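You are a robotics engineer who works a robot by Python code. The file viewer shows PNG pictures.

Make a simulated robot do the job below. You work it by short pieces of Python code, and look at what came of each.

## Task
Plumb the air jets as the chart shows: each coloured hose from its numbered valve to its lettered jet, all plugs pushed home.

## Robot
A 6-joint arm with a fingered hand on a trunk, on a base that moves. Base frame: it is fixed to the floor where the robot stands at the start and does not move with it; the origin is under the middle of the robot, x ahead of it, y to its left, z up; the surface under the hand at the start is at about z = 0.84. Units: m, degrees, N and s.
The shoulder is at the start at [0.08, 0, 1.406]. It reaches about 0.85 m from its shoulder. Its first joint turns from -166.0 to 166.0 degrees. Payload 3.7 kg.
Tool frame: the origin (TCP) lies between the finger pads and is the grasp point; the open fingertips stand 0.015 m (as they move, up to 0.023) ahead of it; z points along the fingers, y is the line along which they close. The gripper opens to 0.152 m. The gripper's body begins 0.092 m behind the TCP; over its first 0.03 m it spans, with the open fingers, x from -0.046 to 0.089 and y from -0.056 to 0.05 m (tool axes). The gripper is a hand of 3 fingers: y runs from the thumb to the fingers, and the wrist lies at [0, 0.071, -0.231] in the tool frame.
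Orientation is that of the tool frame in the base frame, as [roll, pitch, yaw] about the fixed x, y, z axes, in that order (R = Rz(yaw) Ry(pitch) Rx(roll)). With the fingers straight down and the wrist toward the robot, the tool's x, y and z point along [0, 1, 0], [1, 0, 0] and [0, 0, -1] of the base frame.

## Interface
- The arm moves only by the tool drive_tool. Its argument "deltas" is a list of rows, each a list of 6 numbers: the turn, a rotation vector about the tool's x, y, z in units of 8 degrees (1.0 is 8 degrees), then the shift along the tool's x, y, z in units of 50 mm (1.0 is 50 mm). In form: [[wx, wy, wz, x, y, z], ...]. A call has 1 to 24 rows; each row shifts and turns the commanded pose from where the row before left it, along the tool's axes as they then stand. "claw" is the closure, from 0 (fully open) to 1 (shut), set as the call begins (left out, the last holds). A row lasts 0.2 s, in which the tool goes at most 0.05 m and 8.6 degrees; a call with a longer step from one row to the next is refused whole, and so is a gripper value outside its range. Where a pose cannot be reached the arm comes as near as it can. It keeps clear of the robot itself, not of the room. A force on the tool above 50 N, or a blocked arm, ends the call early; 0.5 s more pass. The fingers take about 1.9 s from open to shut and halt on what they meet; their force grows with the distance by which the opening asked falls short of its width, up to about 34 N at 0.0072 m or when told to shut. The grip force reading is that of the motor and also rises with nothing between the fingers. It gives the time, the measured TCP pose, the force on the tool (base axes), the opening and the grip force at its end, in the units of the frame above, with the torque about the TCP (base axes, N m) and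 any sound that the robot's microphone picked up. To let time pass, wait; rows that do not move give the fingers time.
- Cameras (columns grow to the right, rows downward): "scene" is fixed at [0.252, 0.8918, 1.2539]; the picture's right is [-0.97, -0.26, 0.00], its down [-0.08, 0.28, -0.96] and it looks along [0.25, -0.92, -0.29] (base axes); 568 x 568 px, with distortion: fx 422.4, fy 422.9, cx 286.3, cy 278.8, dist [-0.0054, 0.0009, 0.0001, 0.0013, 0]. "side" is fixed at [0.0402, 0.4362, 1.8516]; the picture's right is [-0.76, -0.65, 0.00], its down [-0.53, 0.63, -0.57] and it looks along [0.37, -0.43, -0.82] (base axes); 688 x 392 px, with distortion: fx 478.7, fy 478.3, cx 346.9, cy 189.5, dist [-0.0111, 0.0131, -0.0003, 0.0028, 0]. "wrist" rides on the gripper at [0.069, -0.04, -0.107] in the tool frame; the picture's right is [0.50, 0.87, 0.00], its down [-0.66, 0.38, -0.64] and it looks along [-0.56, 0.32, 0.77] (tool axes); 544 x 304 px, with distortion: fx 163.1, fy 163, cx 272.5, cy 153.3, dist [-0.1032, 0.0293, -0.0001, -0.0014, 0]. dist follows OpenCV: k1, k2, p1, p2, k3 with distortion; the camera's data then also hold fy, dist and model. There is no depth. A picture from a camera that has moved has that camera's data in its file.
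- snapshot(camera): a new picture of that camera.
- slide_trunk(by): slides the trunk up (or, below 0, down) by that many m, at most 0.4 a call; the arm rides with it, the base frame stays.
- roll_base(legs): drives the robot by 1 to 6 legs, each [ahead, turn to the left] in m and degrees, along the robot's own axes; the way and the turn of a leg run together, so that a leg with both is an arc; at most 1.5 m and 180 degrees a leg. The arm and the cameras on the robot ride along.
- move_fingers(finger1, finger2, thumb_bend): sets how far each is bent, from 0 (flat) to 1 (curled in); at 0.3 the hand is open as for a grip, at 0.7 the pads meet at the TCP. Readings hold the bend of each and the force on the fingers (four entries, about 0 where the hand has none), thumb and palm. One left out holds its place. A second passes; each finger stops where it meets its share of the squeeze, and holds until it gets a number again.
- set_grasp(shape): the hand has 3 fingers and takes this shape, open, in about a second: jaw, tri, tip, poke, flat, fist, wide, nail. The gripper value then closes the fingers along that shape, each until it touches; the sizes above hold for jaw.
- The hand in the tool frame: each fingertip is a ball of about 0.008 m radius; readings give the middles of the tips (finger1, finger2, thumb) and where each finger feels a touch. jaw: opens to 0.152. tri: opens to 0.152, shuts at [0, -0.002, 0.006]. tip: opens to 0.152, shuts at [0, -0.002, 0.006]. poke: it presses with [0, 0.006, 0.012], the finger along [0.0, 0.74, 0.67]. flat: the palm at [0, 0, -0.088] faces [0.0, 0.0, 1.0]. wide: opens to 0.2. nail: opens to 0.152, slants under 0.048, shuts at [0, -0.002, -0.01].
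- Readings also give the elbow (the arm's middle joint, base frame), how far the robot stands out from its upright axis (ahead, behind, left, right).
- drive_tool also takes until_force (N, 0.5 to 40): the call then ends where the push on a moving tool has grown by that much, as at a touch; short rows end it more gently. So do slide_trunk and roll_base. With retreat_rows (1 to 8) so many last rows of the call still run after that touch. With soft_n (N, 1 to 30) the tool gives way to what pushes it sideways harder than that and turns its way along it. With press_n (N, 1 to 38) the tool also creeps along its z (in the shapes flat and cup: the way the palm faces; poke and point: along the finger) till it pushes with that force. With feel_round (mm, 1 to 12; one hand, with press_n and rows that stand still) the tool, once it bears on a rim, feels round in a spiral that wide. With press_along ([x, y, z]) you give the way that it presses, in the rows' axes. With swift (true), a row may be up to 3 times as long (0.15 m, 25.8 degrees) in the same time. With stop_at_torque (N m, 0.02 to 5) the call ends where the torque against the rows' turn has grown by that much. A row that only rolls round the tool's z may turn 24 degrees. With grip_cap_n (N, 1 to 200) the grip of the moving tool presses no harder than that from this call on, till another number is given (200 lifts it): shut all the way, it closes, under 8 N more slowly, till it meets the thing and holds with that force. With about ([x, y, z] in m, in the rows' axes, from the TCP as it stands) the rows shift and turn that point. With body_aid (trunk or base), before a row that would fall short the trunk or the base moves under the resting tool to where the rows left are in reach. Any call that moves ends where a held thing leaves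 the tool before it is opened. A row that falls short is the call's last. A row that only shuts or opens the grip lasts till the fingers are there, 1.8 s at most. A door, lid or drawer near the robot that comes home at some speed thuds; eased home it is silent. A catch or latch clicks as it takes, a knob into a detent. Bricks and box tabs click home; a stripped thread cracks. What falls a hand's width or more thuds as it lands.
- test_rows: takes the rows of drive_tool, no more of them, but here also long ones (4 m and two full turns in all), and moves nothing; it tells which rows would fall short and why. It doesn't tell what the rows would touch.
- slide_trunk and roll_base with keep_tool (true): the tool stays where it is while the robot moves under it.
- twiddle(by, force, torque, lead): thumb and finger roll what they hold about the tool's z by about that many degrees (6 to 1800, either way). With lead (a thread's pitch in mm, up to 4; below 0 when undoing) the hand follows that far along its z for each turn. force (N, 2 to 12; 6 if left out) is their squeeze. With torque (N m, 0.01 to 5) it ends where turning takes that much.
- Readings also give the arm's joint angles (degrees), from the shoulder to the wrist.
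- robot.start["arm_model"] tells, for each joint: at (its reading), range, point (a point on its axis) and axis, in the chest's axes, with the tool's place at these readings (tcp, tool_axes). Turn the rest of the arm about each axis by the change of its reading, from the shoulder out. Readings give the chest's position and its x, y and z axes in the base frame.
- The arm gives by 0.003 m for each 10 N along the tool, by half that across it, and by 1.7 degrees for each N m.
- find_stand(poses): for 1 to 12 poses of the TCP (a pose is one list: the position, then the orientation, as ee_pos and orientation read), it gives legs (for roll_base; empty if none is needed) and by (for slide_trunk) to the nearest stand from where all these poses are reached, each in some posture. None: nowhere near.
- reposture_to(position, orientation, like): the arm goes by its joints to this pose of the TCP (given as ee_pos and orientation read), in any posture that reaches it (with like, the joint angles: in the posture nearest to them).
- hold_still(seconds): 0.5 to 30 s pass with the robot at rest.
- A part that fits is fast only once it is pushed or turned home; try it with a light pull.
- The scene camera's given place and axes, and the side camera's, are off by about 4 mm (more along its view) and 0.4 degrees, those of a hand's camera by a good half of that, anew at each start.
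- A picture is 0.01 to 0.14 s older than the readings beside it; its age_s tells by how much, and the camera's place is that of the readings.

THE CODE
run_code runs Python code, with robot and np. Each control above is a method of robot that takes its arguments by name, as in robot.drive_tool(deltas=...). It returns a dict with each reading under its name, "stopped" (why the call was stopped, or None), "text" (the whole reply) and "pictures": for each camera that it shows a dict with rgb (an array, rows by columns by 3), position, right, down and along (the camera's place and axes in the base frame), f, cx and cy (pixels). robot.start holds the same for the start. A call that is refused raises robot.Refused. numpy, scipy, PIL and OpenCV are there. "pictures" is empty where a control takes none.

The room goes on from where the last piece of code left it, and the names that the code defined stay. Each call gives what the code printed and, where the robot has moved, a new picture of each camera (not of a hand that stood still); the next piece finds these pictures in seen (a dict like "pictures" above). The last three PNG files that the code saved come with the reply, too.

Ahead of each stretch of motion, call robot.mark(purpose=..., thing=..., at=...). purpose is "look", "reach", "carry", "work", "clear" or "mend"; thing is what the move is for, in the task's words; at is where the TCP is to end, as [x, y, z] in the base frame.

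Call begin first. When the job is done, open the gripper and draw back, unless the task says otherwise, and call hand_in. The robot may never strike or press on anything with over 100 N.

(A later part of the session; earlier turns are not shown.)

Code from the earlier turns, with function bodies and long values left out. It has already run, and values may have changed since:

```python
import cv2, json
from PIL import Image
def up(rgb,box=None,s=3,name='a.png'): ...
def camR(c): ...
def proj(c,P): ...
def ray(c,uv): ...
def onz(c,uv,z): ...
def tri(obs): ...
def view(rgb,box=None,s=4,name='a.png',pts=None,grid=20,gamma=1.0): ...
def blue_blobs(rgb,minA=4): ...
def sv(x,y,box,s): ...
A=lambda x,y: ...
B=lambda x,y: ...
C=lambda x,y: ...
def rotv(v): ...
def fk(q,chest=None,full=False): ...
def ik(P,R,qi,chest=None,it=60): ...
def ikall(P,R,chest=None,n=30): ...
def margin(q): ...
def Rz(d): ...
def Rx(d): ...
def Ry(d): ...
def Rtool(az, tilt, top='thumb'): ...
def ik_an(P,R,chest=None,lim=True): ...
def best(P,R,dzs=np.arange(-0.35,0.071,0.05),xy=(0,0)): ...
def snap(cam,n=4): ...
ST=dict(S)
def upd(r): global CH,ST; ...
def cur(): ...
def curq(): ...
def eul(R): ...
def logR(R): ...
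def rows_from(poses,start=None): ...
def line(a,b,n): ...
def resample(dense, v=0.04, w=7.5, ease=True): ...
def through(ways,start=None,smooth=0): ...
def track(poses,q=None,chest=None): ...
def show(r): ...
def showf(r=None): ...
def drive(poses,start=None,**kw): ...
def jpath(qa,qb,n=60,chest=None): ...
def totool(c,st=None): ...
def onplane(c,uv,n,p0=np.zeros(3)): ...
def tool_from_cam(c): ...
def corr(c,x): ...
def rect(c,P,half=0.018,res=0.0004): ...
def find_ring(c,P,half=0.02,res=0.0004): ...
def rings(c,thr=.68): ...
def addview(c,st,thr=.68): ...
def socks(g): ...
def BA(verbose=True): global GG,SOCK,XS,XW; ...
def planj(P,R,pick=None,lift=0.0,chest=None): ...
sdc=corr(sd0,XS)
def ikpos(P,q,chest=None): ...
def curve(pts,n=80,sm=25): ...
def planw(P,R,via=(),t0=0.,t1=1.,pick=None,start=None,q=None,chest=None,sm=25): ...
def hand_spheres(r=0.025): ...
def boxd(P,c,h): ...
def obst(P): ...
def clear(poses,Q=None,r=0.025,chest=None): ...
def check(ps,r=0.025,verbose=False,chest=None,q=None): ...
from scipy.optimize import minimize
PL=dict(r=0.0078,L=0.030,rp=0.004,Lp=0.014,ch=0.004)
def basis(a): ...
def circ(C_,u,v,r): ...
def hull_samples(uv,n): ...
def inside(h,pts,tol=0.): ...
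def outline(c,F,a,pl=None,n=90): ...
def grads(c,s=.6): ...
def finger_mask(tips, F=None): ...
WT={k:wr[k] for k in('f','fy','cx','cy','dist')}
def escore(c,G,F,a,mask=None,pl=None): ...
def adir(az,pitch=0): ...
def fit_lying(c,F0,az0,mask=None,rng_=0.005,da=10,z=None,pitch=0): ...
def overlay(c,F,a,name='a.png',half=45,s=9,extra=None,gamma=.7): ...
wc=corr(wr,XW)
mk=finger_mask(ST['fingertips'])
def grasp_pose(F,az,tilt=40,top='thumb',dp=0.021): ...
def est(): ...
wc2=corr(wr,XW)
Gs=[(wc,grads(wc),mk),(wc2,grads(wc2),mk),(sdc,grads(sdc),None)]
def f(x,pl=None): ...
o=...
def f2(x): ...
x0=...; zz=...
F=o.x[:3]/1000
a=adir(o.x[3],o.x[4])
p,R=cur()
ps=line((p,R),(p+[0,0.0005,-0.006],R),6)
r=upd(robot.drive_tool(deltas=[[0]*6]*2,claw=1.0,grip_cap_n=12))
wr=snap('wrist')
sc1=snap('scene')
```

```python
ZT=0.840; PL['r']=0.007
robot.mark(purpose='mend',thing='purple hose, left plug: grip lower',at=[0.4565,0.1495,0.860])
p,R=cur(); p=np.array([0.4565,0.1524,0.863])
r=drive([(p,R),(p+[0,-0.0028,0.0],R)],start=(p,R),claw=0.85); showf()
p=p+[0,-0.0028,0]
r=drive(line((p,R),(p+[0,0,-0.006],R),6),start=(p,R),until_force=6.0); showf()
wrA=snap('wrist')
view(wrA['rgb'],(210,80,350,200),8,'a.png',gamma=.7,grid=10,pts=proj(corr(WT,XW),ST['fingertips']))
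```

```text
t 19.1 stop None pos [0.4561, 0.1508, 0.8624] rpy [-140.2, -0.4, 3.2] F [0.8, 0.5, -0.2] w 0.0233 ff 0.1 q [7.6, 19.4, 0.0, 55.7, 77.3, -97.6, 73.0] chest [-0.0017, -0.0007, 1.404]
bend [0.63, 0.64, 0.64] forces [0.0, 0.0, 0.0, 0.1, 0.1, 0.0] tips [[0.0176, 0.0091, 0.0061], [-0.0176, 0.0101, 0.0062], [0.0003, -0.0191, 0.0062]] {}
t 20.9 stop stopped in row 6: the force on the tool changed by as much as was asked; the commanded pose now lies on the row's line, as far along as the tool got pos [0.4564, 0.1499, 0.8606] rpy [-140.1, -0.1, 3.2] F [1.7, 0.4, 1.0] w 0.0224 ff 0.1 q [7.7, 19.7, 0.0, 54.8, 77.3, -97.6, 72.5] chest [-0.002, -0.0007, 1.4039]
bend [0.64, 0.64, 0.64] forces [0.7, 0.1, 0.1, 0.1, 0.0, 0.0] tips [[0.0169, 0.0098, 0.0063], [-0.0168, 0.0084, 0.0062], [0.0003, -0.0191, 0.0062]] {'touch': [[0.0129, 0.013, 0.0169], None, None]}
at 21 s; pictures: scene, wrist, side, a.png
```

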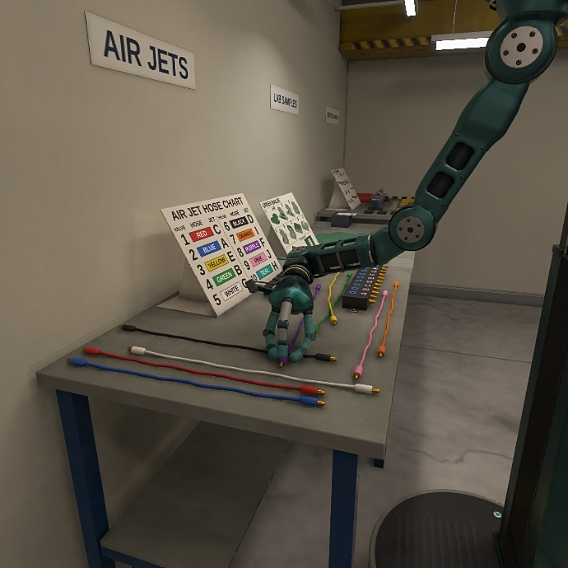

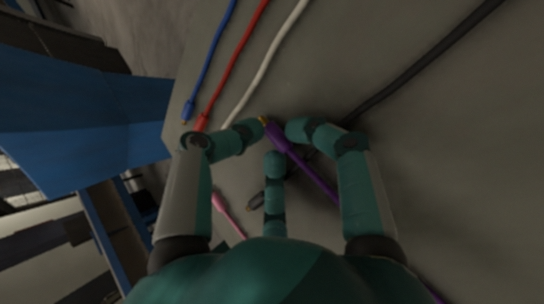

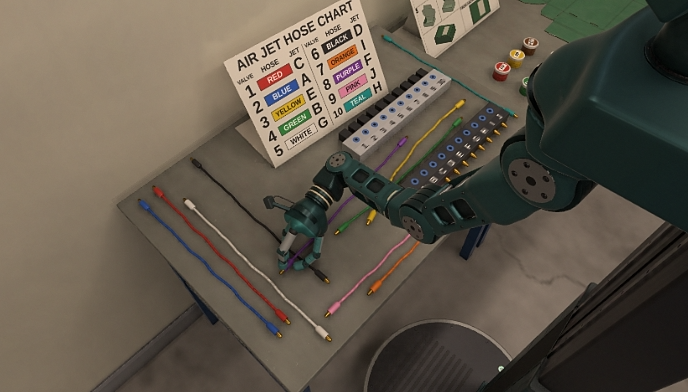

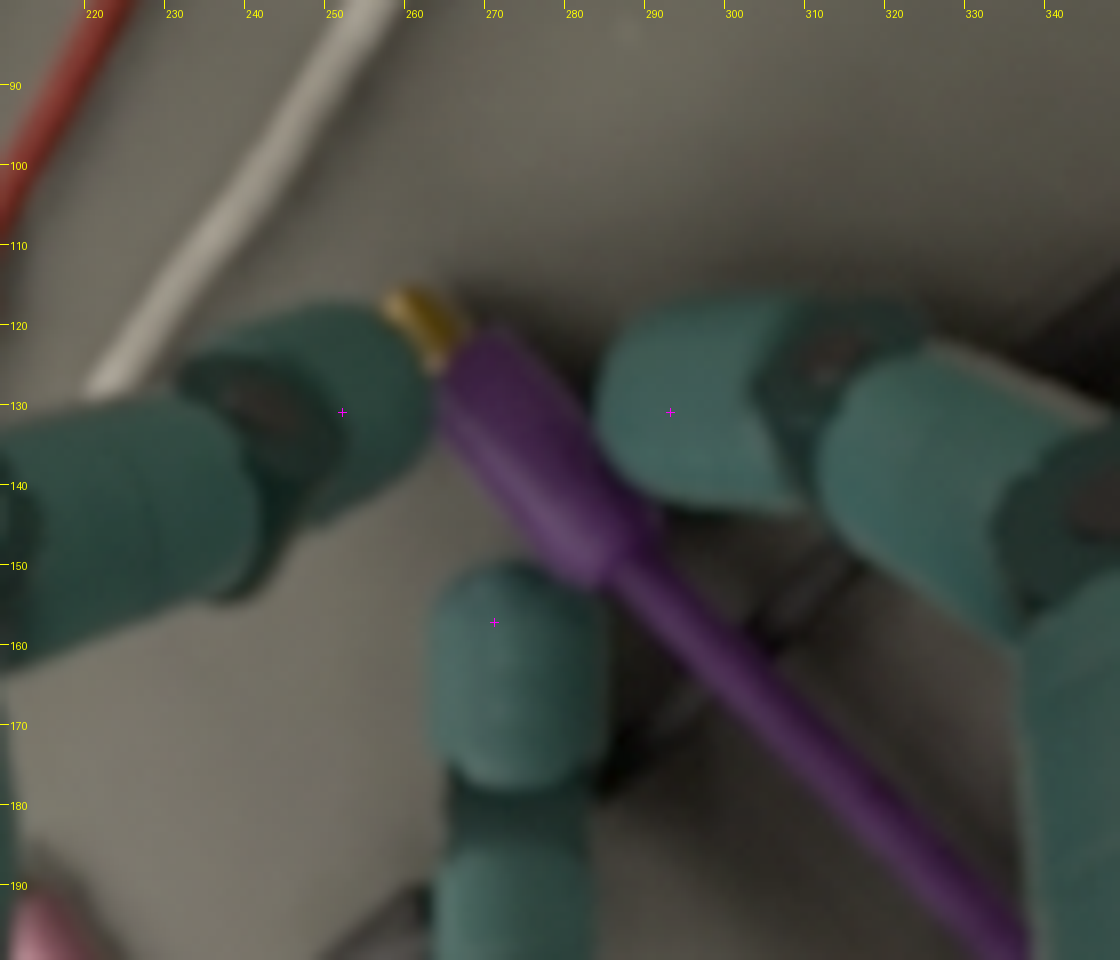

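```python
p,R=cur()
r=drive([(p+[0,0,-0.0016],R)]); showf()
r=upd(robot.drive_tool(deltas=[[0]*6]*2,claw=1.0,grip_cap_n=15)); show(r); showf()
wr=snap('wrist'); sc1=snap('scene')
view(wr['rgb'],(210,80,350,200),8,'a.png',gamma=.7,grid=10,pts=proj(corr(WT,XW),ST['fingertips']))
view(sc1['rgb'],(245,310,335,385),12,'b.png',gamma=.7)
```

```text
t 21.8 stop None pos [0.4563, 0.15, 0.8605] rpy [-139.9, -0.1, 3.4] F [-0.2, -0.7, 4.4] w 0.0228 ff 0.0 q [7.7, 19.8, 0.0, 54.6, 77.3, -97.5, 72.4] chest [-0.0005, -0.0015, 1.4068]
bend [0.64, 0.64, 0.64] forces [1.5, 2.4, 0.0, 0.0, 0.1, 0.1] tips [[0.0169, 0.0098, 0.0063], [-0.018, 0.0096, 0.006], [0.0003, -0.0191, 0.0062]] {'touch': [[0.0127, 0.0128, 0.0165], [-0.013, 0.0132, 0.015], None]}
t 23.5 stop None pos [0.4554, 0.1503, 0.8591] rpy [-139.9, -0.1, 3.4] F [0.7, 0.7, 4.8] w 0.0076 ff 10.5 q [7.7, 19.7, 0.0, 54.4, 77.3, -97.5, 72.2] chest [-0.0005, -0.0013, 1.4067]
bend [0.67, 0.67, 0.69] forces [7.9, 8.1, 0.1, 0.0, 6.5, 0.0] tips [[0.013, 0.0073, 0.0065], [-0.0125, 0.0073, 0.0062], [0.0002, -0.0068, 0.0049]] {'touch': [[0.007, 0.0074, 0.0064], [-0.0066, 0.0081, 0.0068], [-0.0002, -0.0056, 0.0109]]}
at 24 s; pictures: scene, wrist, side, a.png, b.png
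```

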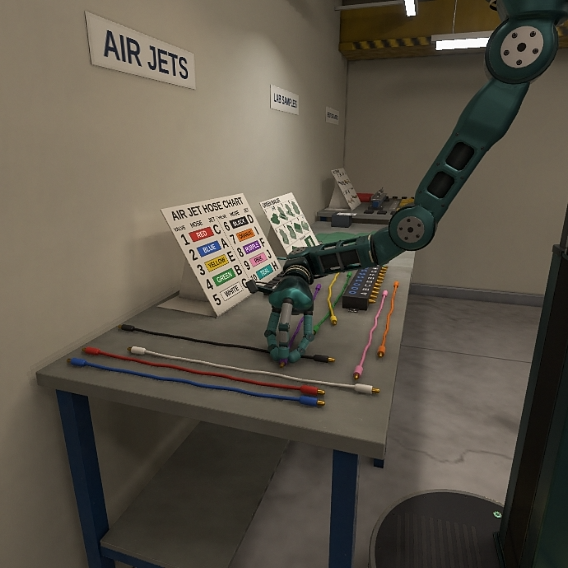

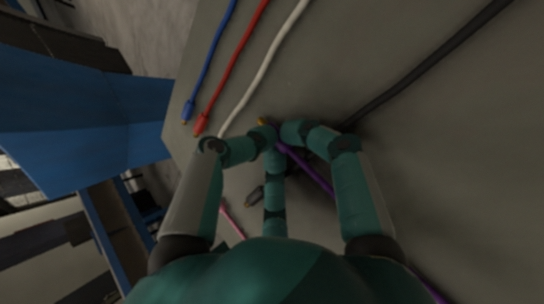

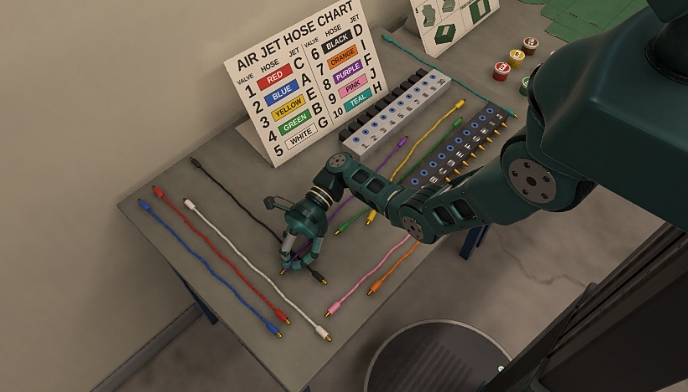

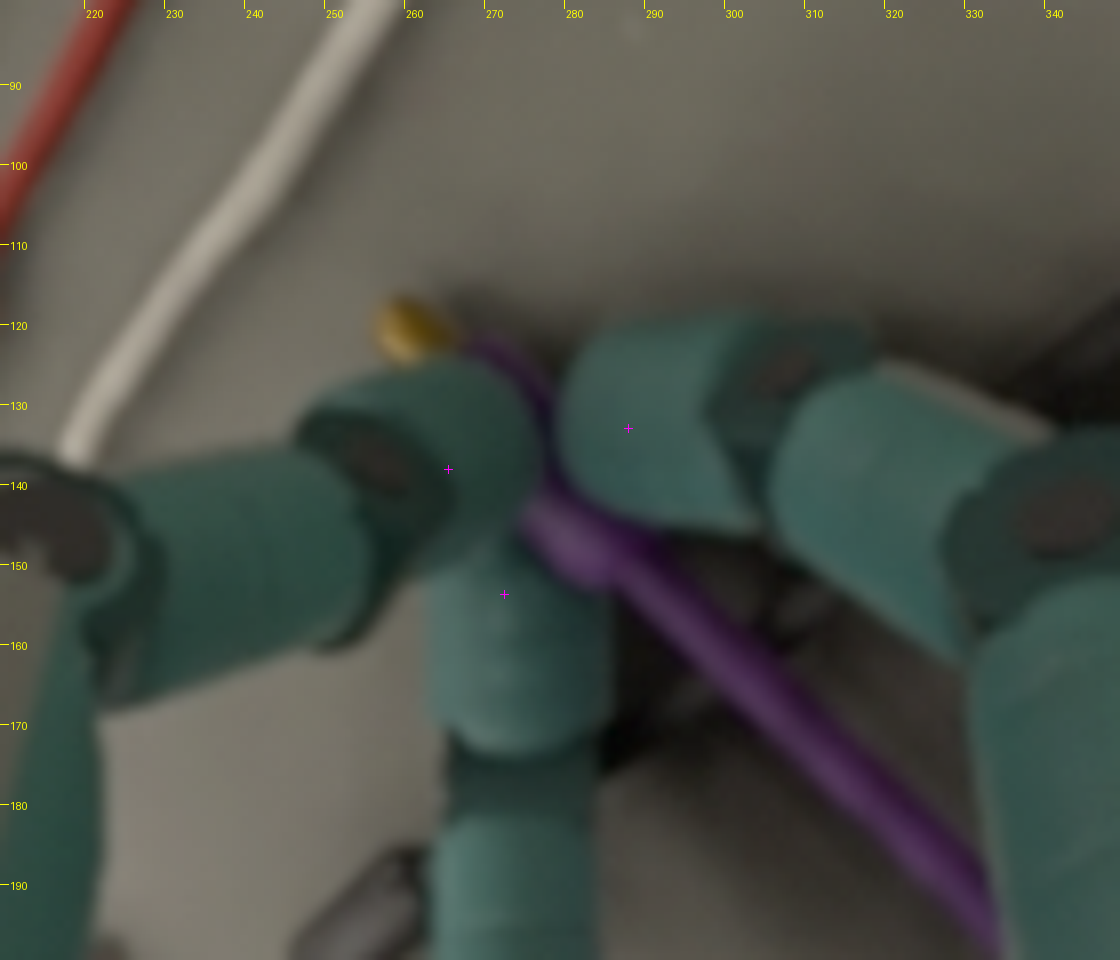

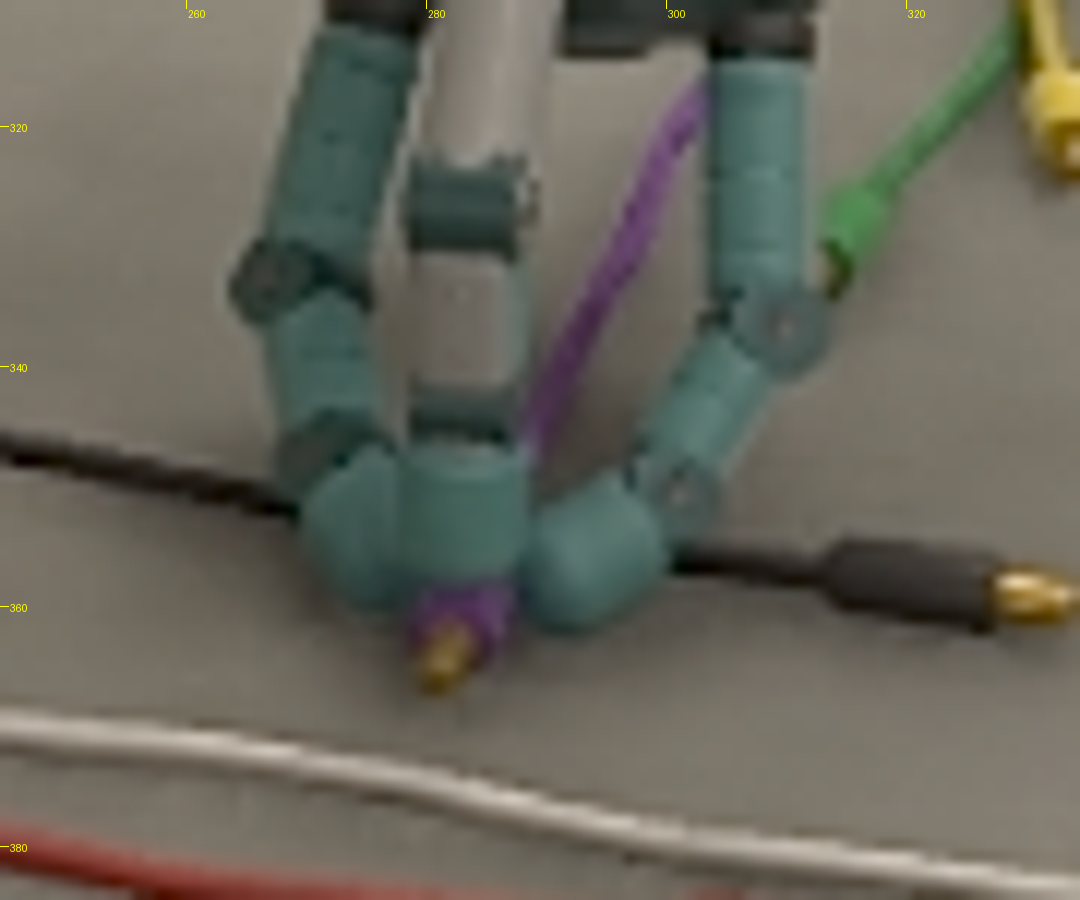

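```python
robot.mark(purpose='carry',thing='purple hose, first plug to jet F',at=[0.355,-0.394,0.90])
p,R=cur()
r=drive([(p+[0,0,dz],R) for dz in (0.004,0.01,0.02,0.035,0.055,0.07)]); showf()
wr=snap('wrist'); sc1=snap('scene'); sd1=snap('side')
view(wr['rgb'],(210,80,350,200),8,'a.png',gamma=.7,grid=10,pts=proj(corr(WT,XW),ST['fingertips']))
view(sc1['rgb'],(235,270,345,385),9,'b.png',gamma=.7)
view(sd1['rgb'],(245,190,345,300),9,'c.png',gamma=.7)
```

```text
t 25.4 stop None pos [0.4546, 0.1503, 0.928] rpy [-140.1, -0.1, 3.2] F [0.4, -0.2, -0.3] w 0.0071 ff 14.7 q [7.6, 15.8, 0.0, 76.2, 80.1, -100.9, 89.9] chest [-0.0, -0.001, 1.4067]
bend [0.68, 0.68, 0.73] forces [13.6, 13.5, 0.1, 0.0, 0.1, 0.0] tips [[0.0104, 0.0053, 0.0049], [-0.0111, 0.0062, 0.0049], [0.0006, -0.0013, 0.0019]] {'touch': [[0.0056, 0.0086, 0.0088], [-0.006, 0.0067, 0.0092], None]}
at 26 s; pictures: scene, wrist, side, a.png, b.png, c.png
```

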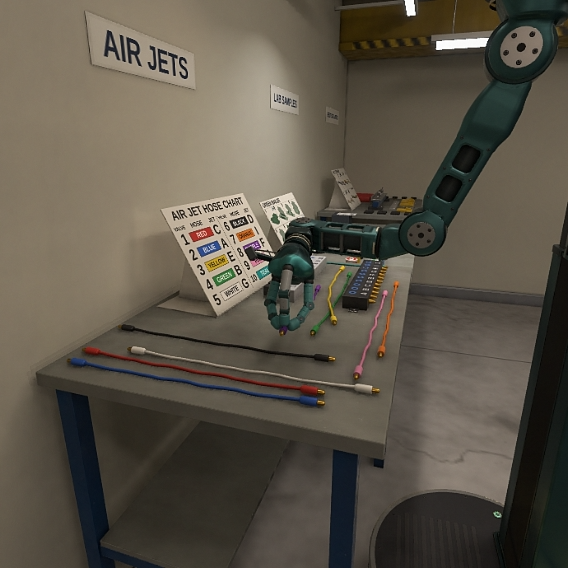

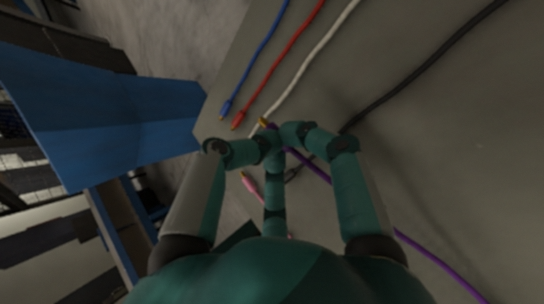

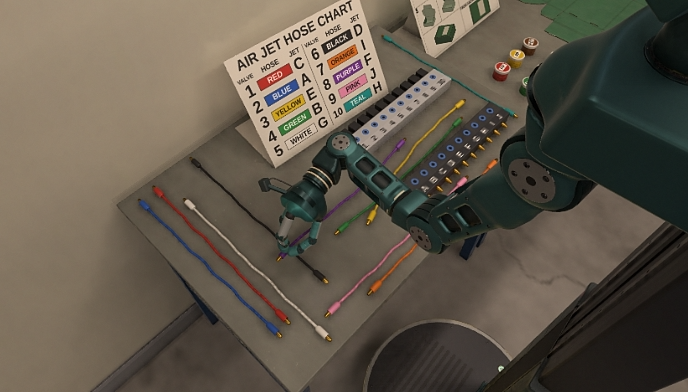

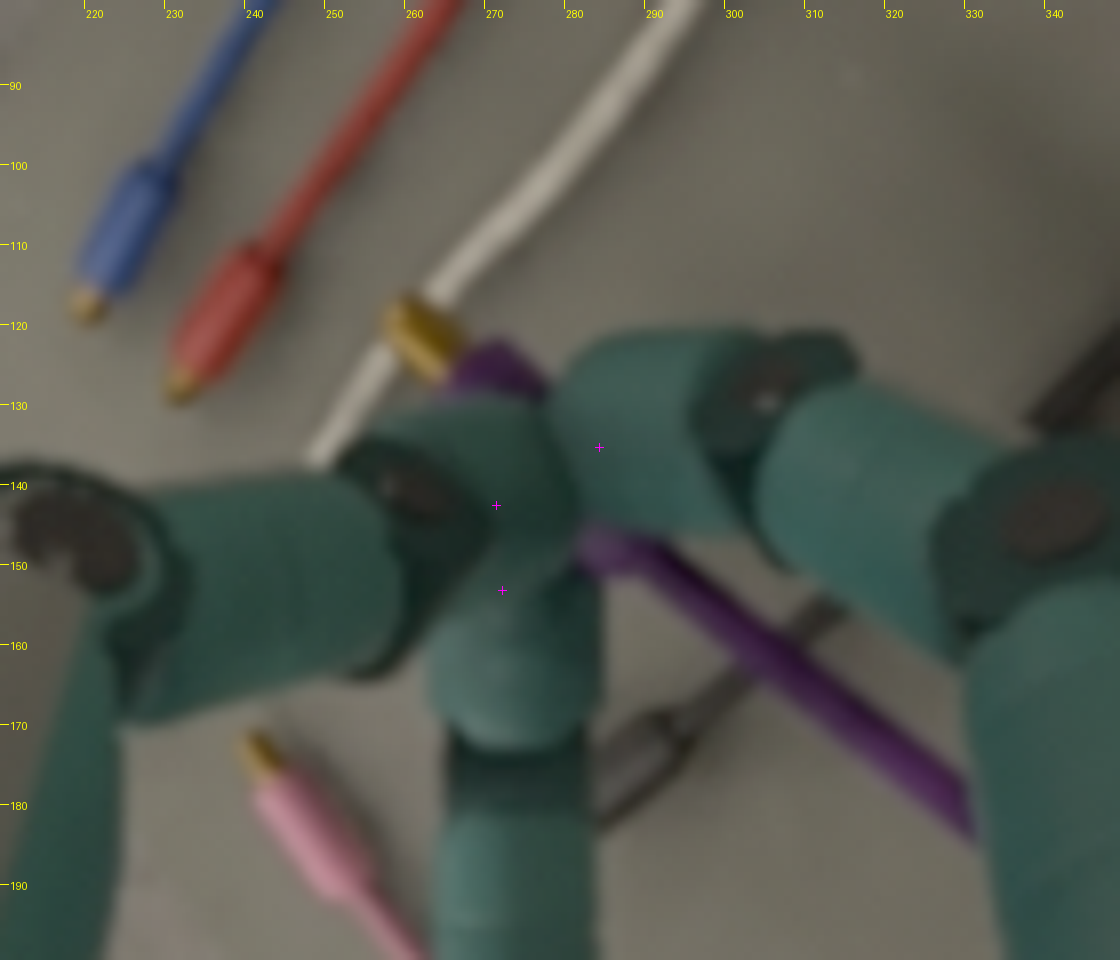

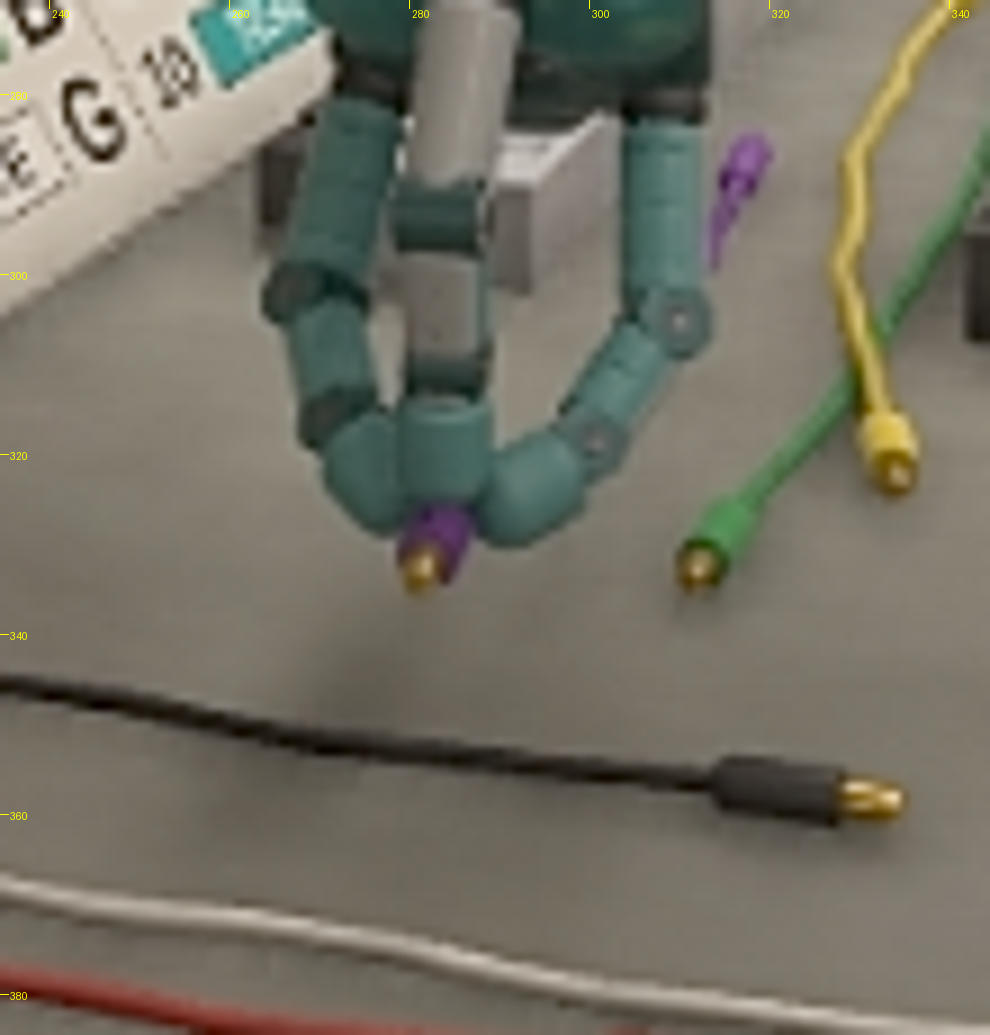

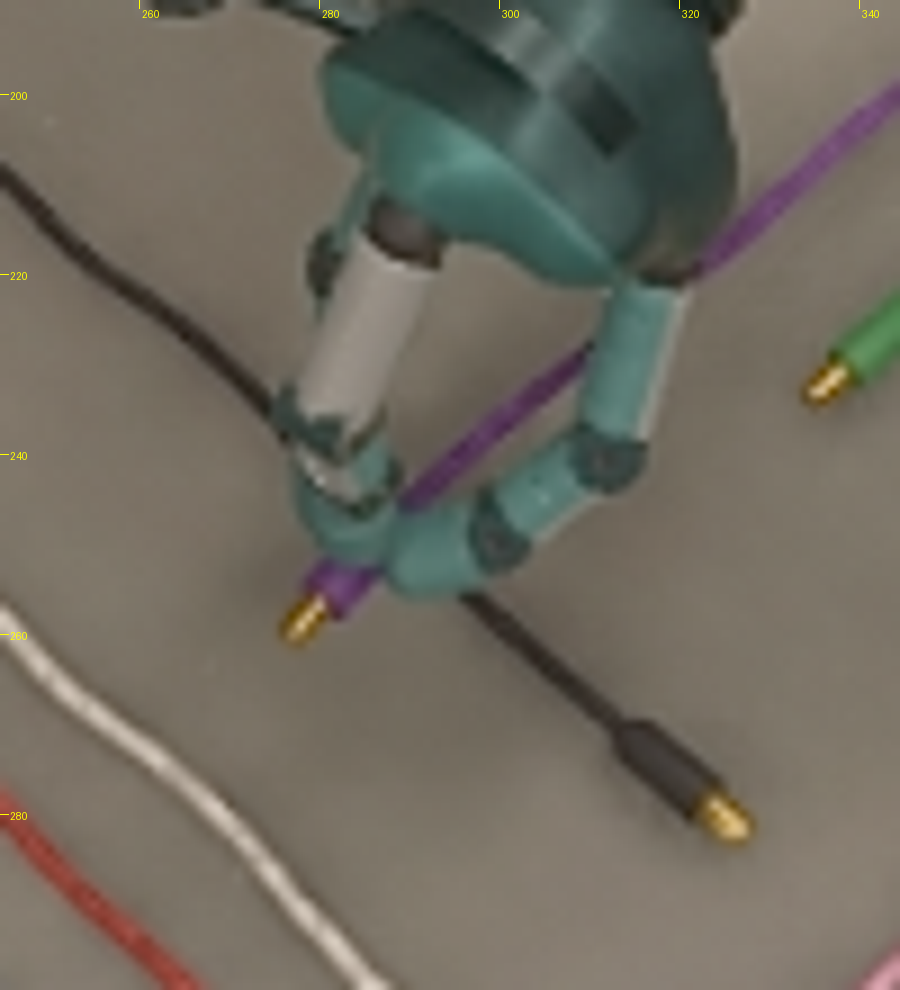

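```python
robot.mark(purpose='mend',thing='purple hose, left plug: pinch with two fingers',at=[0.4545,0.163,0.860])
R45=Rtool(93.3,45); Pd=np.array([0.4545,0.163,0.8655])
ps=resample(through([(Pd,R45)]),v=0.018); check(ps,r=0.012)
r=drive(ps); showf()
r=upd(robot.move_fingers(finger1=0.635,finger2=0.635,thumb_bend=0.9)); show(r); showf()
wr=snap('wrist'); sc1=snap('scene'); sd1=snap('side')
view(wr['rgb'],(150,80,400,260),5.5,'a.png',gamma=.7,grid=10,pts=proj(corr(WT,XW),ST['fingertips']))
view(sc1['rgb'],(245,300,335,385),12,'b.png',gamma=.7)
```

```text
rows 5 joint margin 14.6 max step 7.7 q3min 49.0 {'table': (0.009, 4, 1), 'valve': (0.1333, 4, 15), 'jet': (0.1409, 4, 15), 'wall': (0.3683, 4, 13), 'chart': (0.1989, 4, 15), 'chart2': (0.6467, 4, 15)}
t 27.1 stop None pos [0.4559, 0.1635, 0.8647] rpy [-135.1, 0.2, 3.2] F [0.6, 0.0, -0.2] w 0.0071 ff 15.4 q [7.3, 21.3, 0.0, 49.1, 81.6, -98.3, 69.6] chest [0.0003, -0.0008, 1.4053]
bend [0.68, 0.68, 0.73] forces [14.0, 13.8, 0.0, 0.0, 0.0, 0.1] tips [[0.0104, 0.0053, 0.0049], [-0.0111, 0.0062, 0.0049], [0.0006, -0.0013, 0.0019]] {'touch': [[0.0057, 0.0087, 0.0092], [-0.0059, 0.0063, 0.0088], None]}
t 28.4 stop None pos [0.4556, 0.1634, 0.8648] rpy [-135.0, 0.2, 3.2] F [-0.5, 0.1, -0.4] w 0.0178 ff 0.0 q [7.3, 21.2, 0.0, 49.3, 81.5, -98.3, 69.7] chest [0.0002, -0.0008, 1.4053]
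bend [0.63, 0.63, 0.93] forces [0.0, 0.1, 0.1, 0.0, 0.0, 0.1] tips [[0.0189, 0.0112, 0.0062], [-0.0194, 0.0111, 0.0068], [-0.0002, 0.0199, -0.0189]] {}
at 28 s; pictures: scene, wrist, side, a.png, b.png
```

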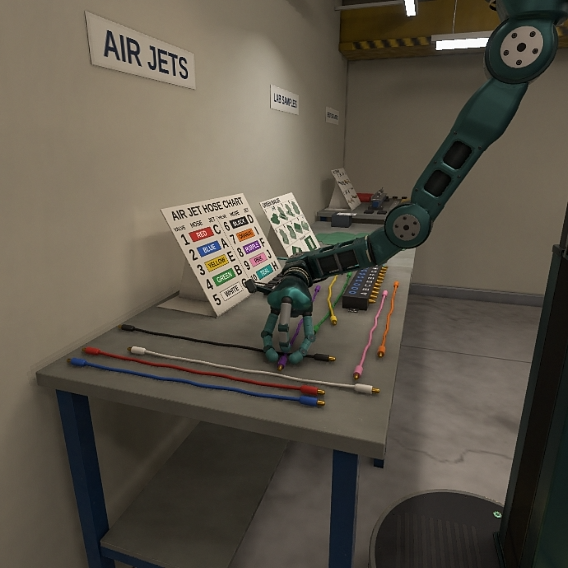

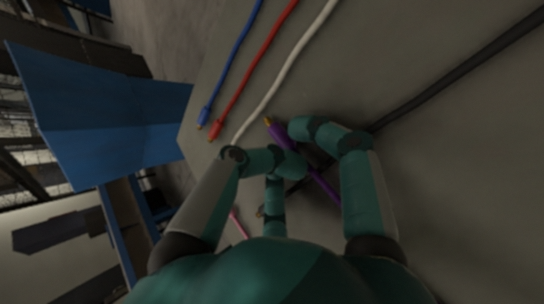

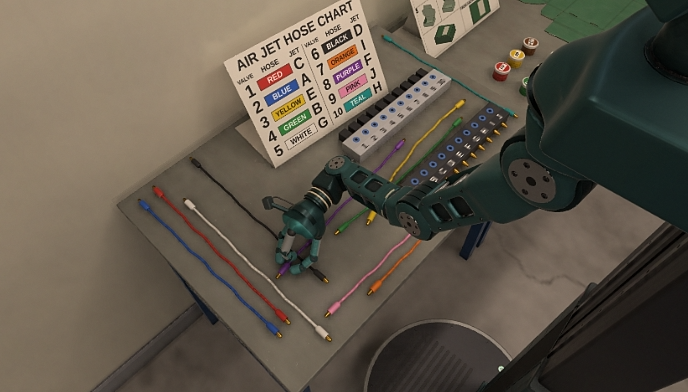

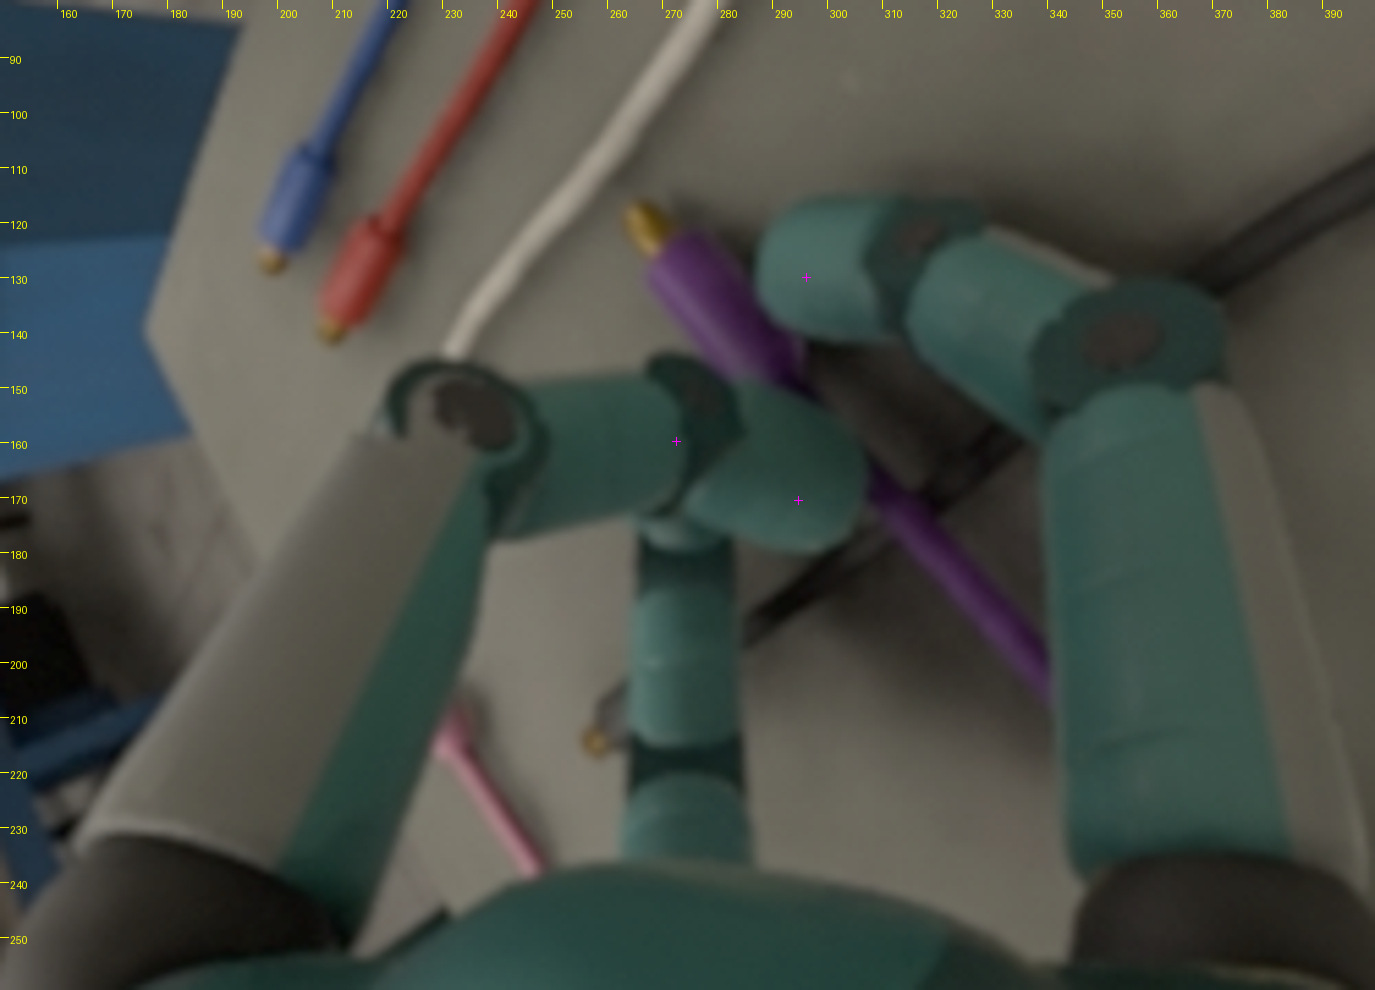

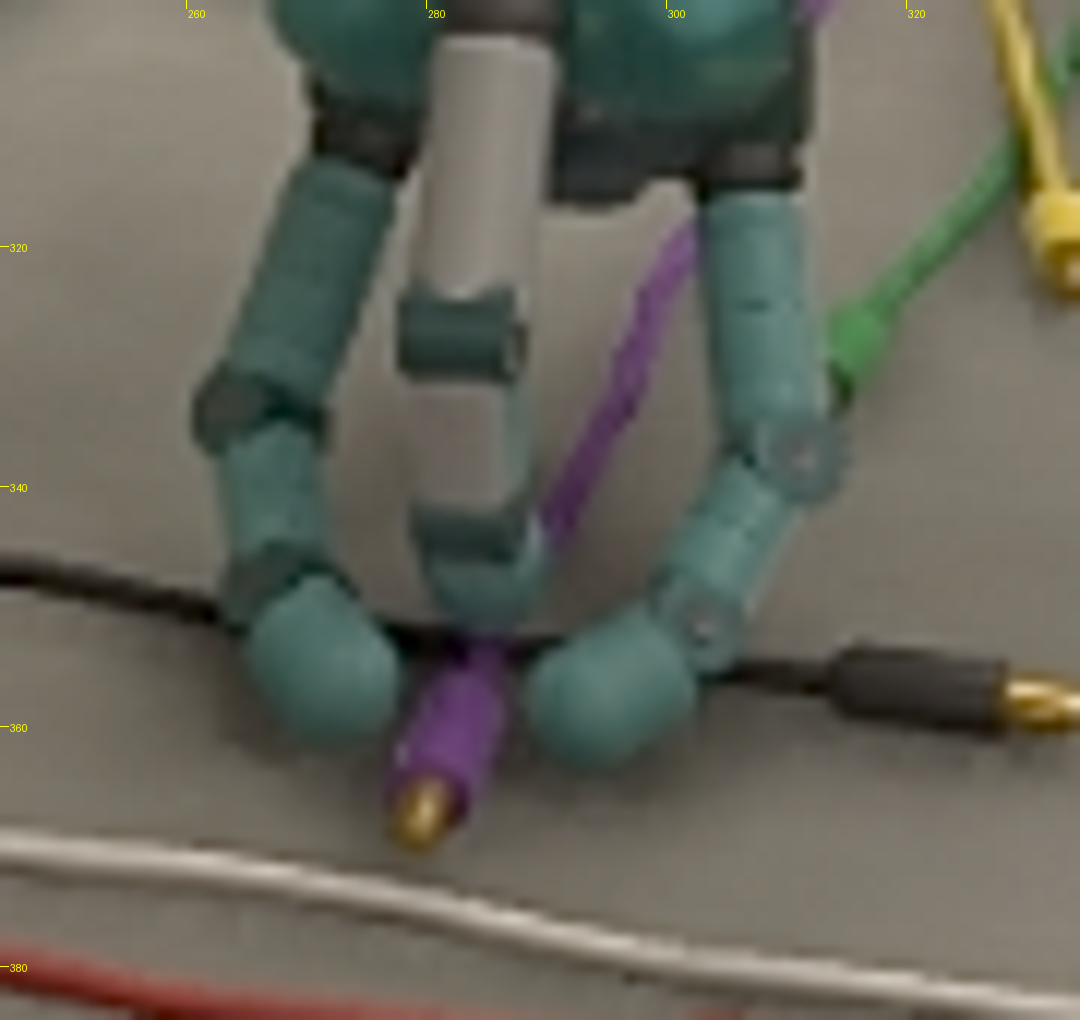

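```python
wtc=corr(WT,XW)
for nm,uv in (('knuckle',(233,162)),('j2',(276,160))): print(nm,onplane(wtc,uv,np.array([1.,0,0])))
def finger_chain(t,a):
    u=np.array([np.cos(np.radians(a)),np.sin(np.radians(a)),0]); z=np.array([0,0,1.]); r=t@u
    if t[2]<-0.012:
        k=np.clip((-0.019-t[2])/0.013,-1,1); return [(t,.009),(u*(-.003-.007*k)+z*(-.0135-.006*k),.0105),(u*(.029-.006*k)-z*(.031+.001*k),.011),(u*.04-z*.084,.013)]
    return [(t,.009),(u*(r+.0145)+z*(t[2]-.01),.0105),(u*(.054+(r-.025)*.4)-z*(.037+(r-.025)*.2),.011),(u*.04-z*.084,.013)]
def finger_mask(tips):
    m=np.zeros((304*2,544*2),np.uint8); c=corr(WT,XW)
    for k,(t,a) in enumerate(zip(np.array(tips),(30,150,270))):
        if k==1: continue
        ch=finger_chain(t,a)
        for (p1,r1),(p2,r2) in zip(ch[:-1],ch[1:]):
            for s in np.linspace(0,1,12):
                p=p1+(p2-p1)*s; uv=proj(c,p)[0]; cv2.circle(m,(int(uv[0]*2+.5),int(uv[1]*2+.5)),int(2*(r1+(r2-r1)*s)*163/((p-c['position'])@c['along'])+3),1,-1)
    return m[::2,::2].astype(float)
PL.update(r=0.007,L=0.029,Lp=0.013,ch=0.003)
wc=corr(wr,XW); mk=finger_mask(ST['fingertips'])
F,az,s=fit_lying(wc,(0.4535,0.181,0.847),93,mk); print(F,az,s)
p,R=tool_from_cam(wr); print(p,'F in tool',R.T@(F-p))
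im=overlay(wc,F,adir(az),'a.png',half=32,s=12)
sdc1=corr(sd1,XS); F2,az2,s=fit_lying(sdc1,F,az); print(F2,az2,s)
Image.fromarray((wr['rgb']*(1-.5*mk[...,None])+np.array([80,0,0])*mk[...,None]).astype(np.uint8)).resize((1088,608)).save('b.png')
```

```text
knuckle [ 0.     -0.0276 -0.0347]
j2 [ 0.      0.003  -0.0162]
[0.4542 0.1814 0.847 ] 92.61230914507867 0.4804125846579636
[0.4548 0.1611 0.8667] F in tool [ 0.0006 -0.0005  0.0283]
[0.4529 0.1845 0.847 ] 94.89773944234028 0.7360192126487232
at 28 s; pictures: a.png, b.png
```

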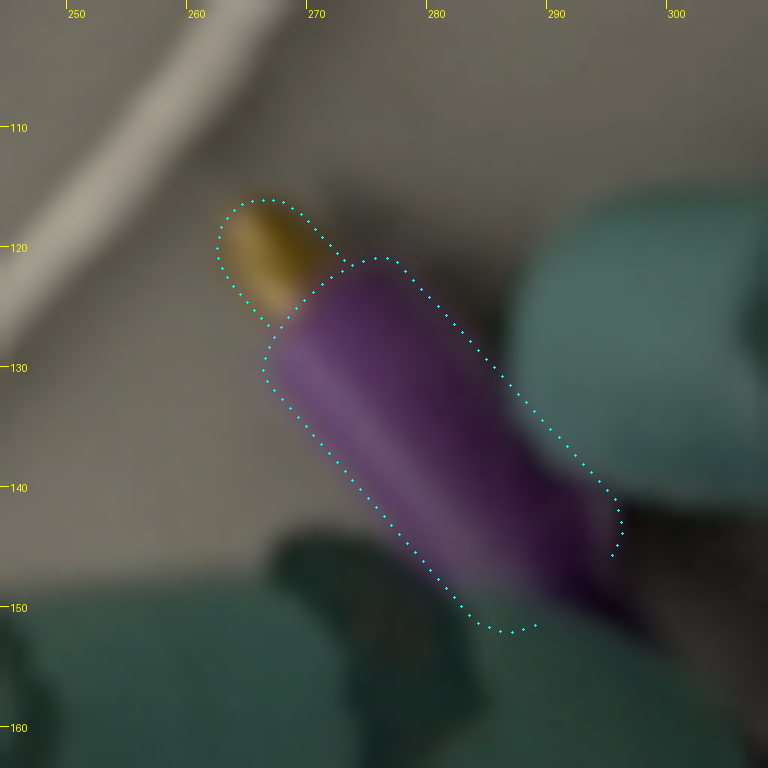

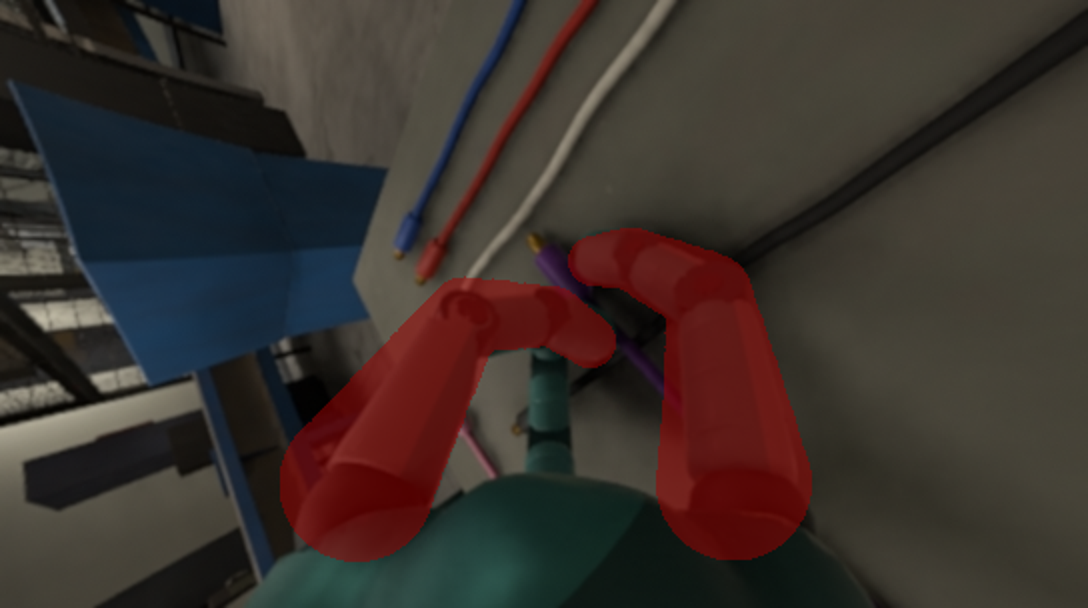

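```python
DOWN=np.array([0,0,-1.])
r=upd(robot.move_fingers(finger1=0.645,finger2=0.645,thumb_bend=1.0)); showf()
p,R=cur()
r=upd(robot.drive_tool(deltas=[[0]*6]*4,press_n=5,press_along=[float(x) for x in R.T@DOWN],grip_cap_n=20)); show(r); showf()
print(r['text'][-300:])
wrA=snap('wrist')
r=upd(robot.move_fingers(finger1=0.70,finger2=0.70)); show(r); showf()
wr=snap('wrist'); sc1=snap('scene')
view(wrA['rgb'],(210,80,350,200),8,'a.png',gamma=.7,grid=10)
view(wr['rgb'],(210,80,350,200),8,'b.png',gamma=.7,grid=10,pts=proj(corr(WT,XW),ST['fingertips']))
view(sc1['rgb'],(245,310,335,385),12,'c.png',gamma=.7)
```

```text
bend [0.64, 0.64, 1.0] forces [0.1, 0.1, 0.1, 0.0, 0.1, 0.1] tips [[0.0173, 0.0098, 0.0054], [-0.0164, 0.0104, 0.0065], [0.0, 0.0292, -0.0393]] {}
t 31.0 stop None pos [0.4558, 0.1622, 0.8594] rpy [-135.1, 0.1, 3.3] F [-0.4, 0.7, 3.5] w 0.0375 ff 1.1 q [7.4, 22.2, 0.0, 46.1, 81.3, -98.0, 67.4] chest [-0.0002, -0.0009, 1.4053]
bend [0.65, 0.65, 1.0] forces [1.6, 1.8, 0.0, 0.0, 0.1, 0.0] tips [[0.016, 0.009, 0.0061], [-0.0158, 0.0096, 0.0057], [0.0, 0.0306, -0.0403]] {'touch': [[0.0133, 0.0133, 0.0145], [-0.0117, 0.0131, 0.0157], None]}
low a turn about the tool's z of: [80.0, -80.0]
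trunk travel left (down, up): [-0.766, 0.074]
robot x, y, heading: [0.0006, -0.0011, -0.0]
stands out: [0.555, 0.268, 0.304, 0.304]
chest position: [-0.0002, -0.0009, 1.4053]
chest axes: [[1.0, 0.0, 0.0003], [0.0, 1.0, 0.0001], [-0.0003, -0.0001, 1.0]]
t 32.0 stop None pos [0.4554, 0.1617, 0.8614] rpy [-134.9, 0.1, 3.3] F [0.2, -0.4, 3.6] w 0.0393 ff 4.7 q [7.4, 22.2, 0.0, 46.1, 81.3, -98.1, 67.4] chest [-0.0013, -0.0011, 1.4055]
bend [0.65, 0.66, 1.0] forces [4.5, 5.1, 0.0, 0.1, 0.0, 0.0] tips [[0.0137, 0.0082, 0.0077], [-0.0131, 0.0081, 0.0081], [0.0, 0.0306, -0.0403]] {'touch': [[0.0077, 0.0096, 0.0118], [-0.0085, 0.0094, 0.0128], None]}
at 32 s; pictures: scene, wrist, side, a.png, b.png, c.png
```

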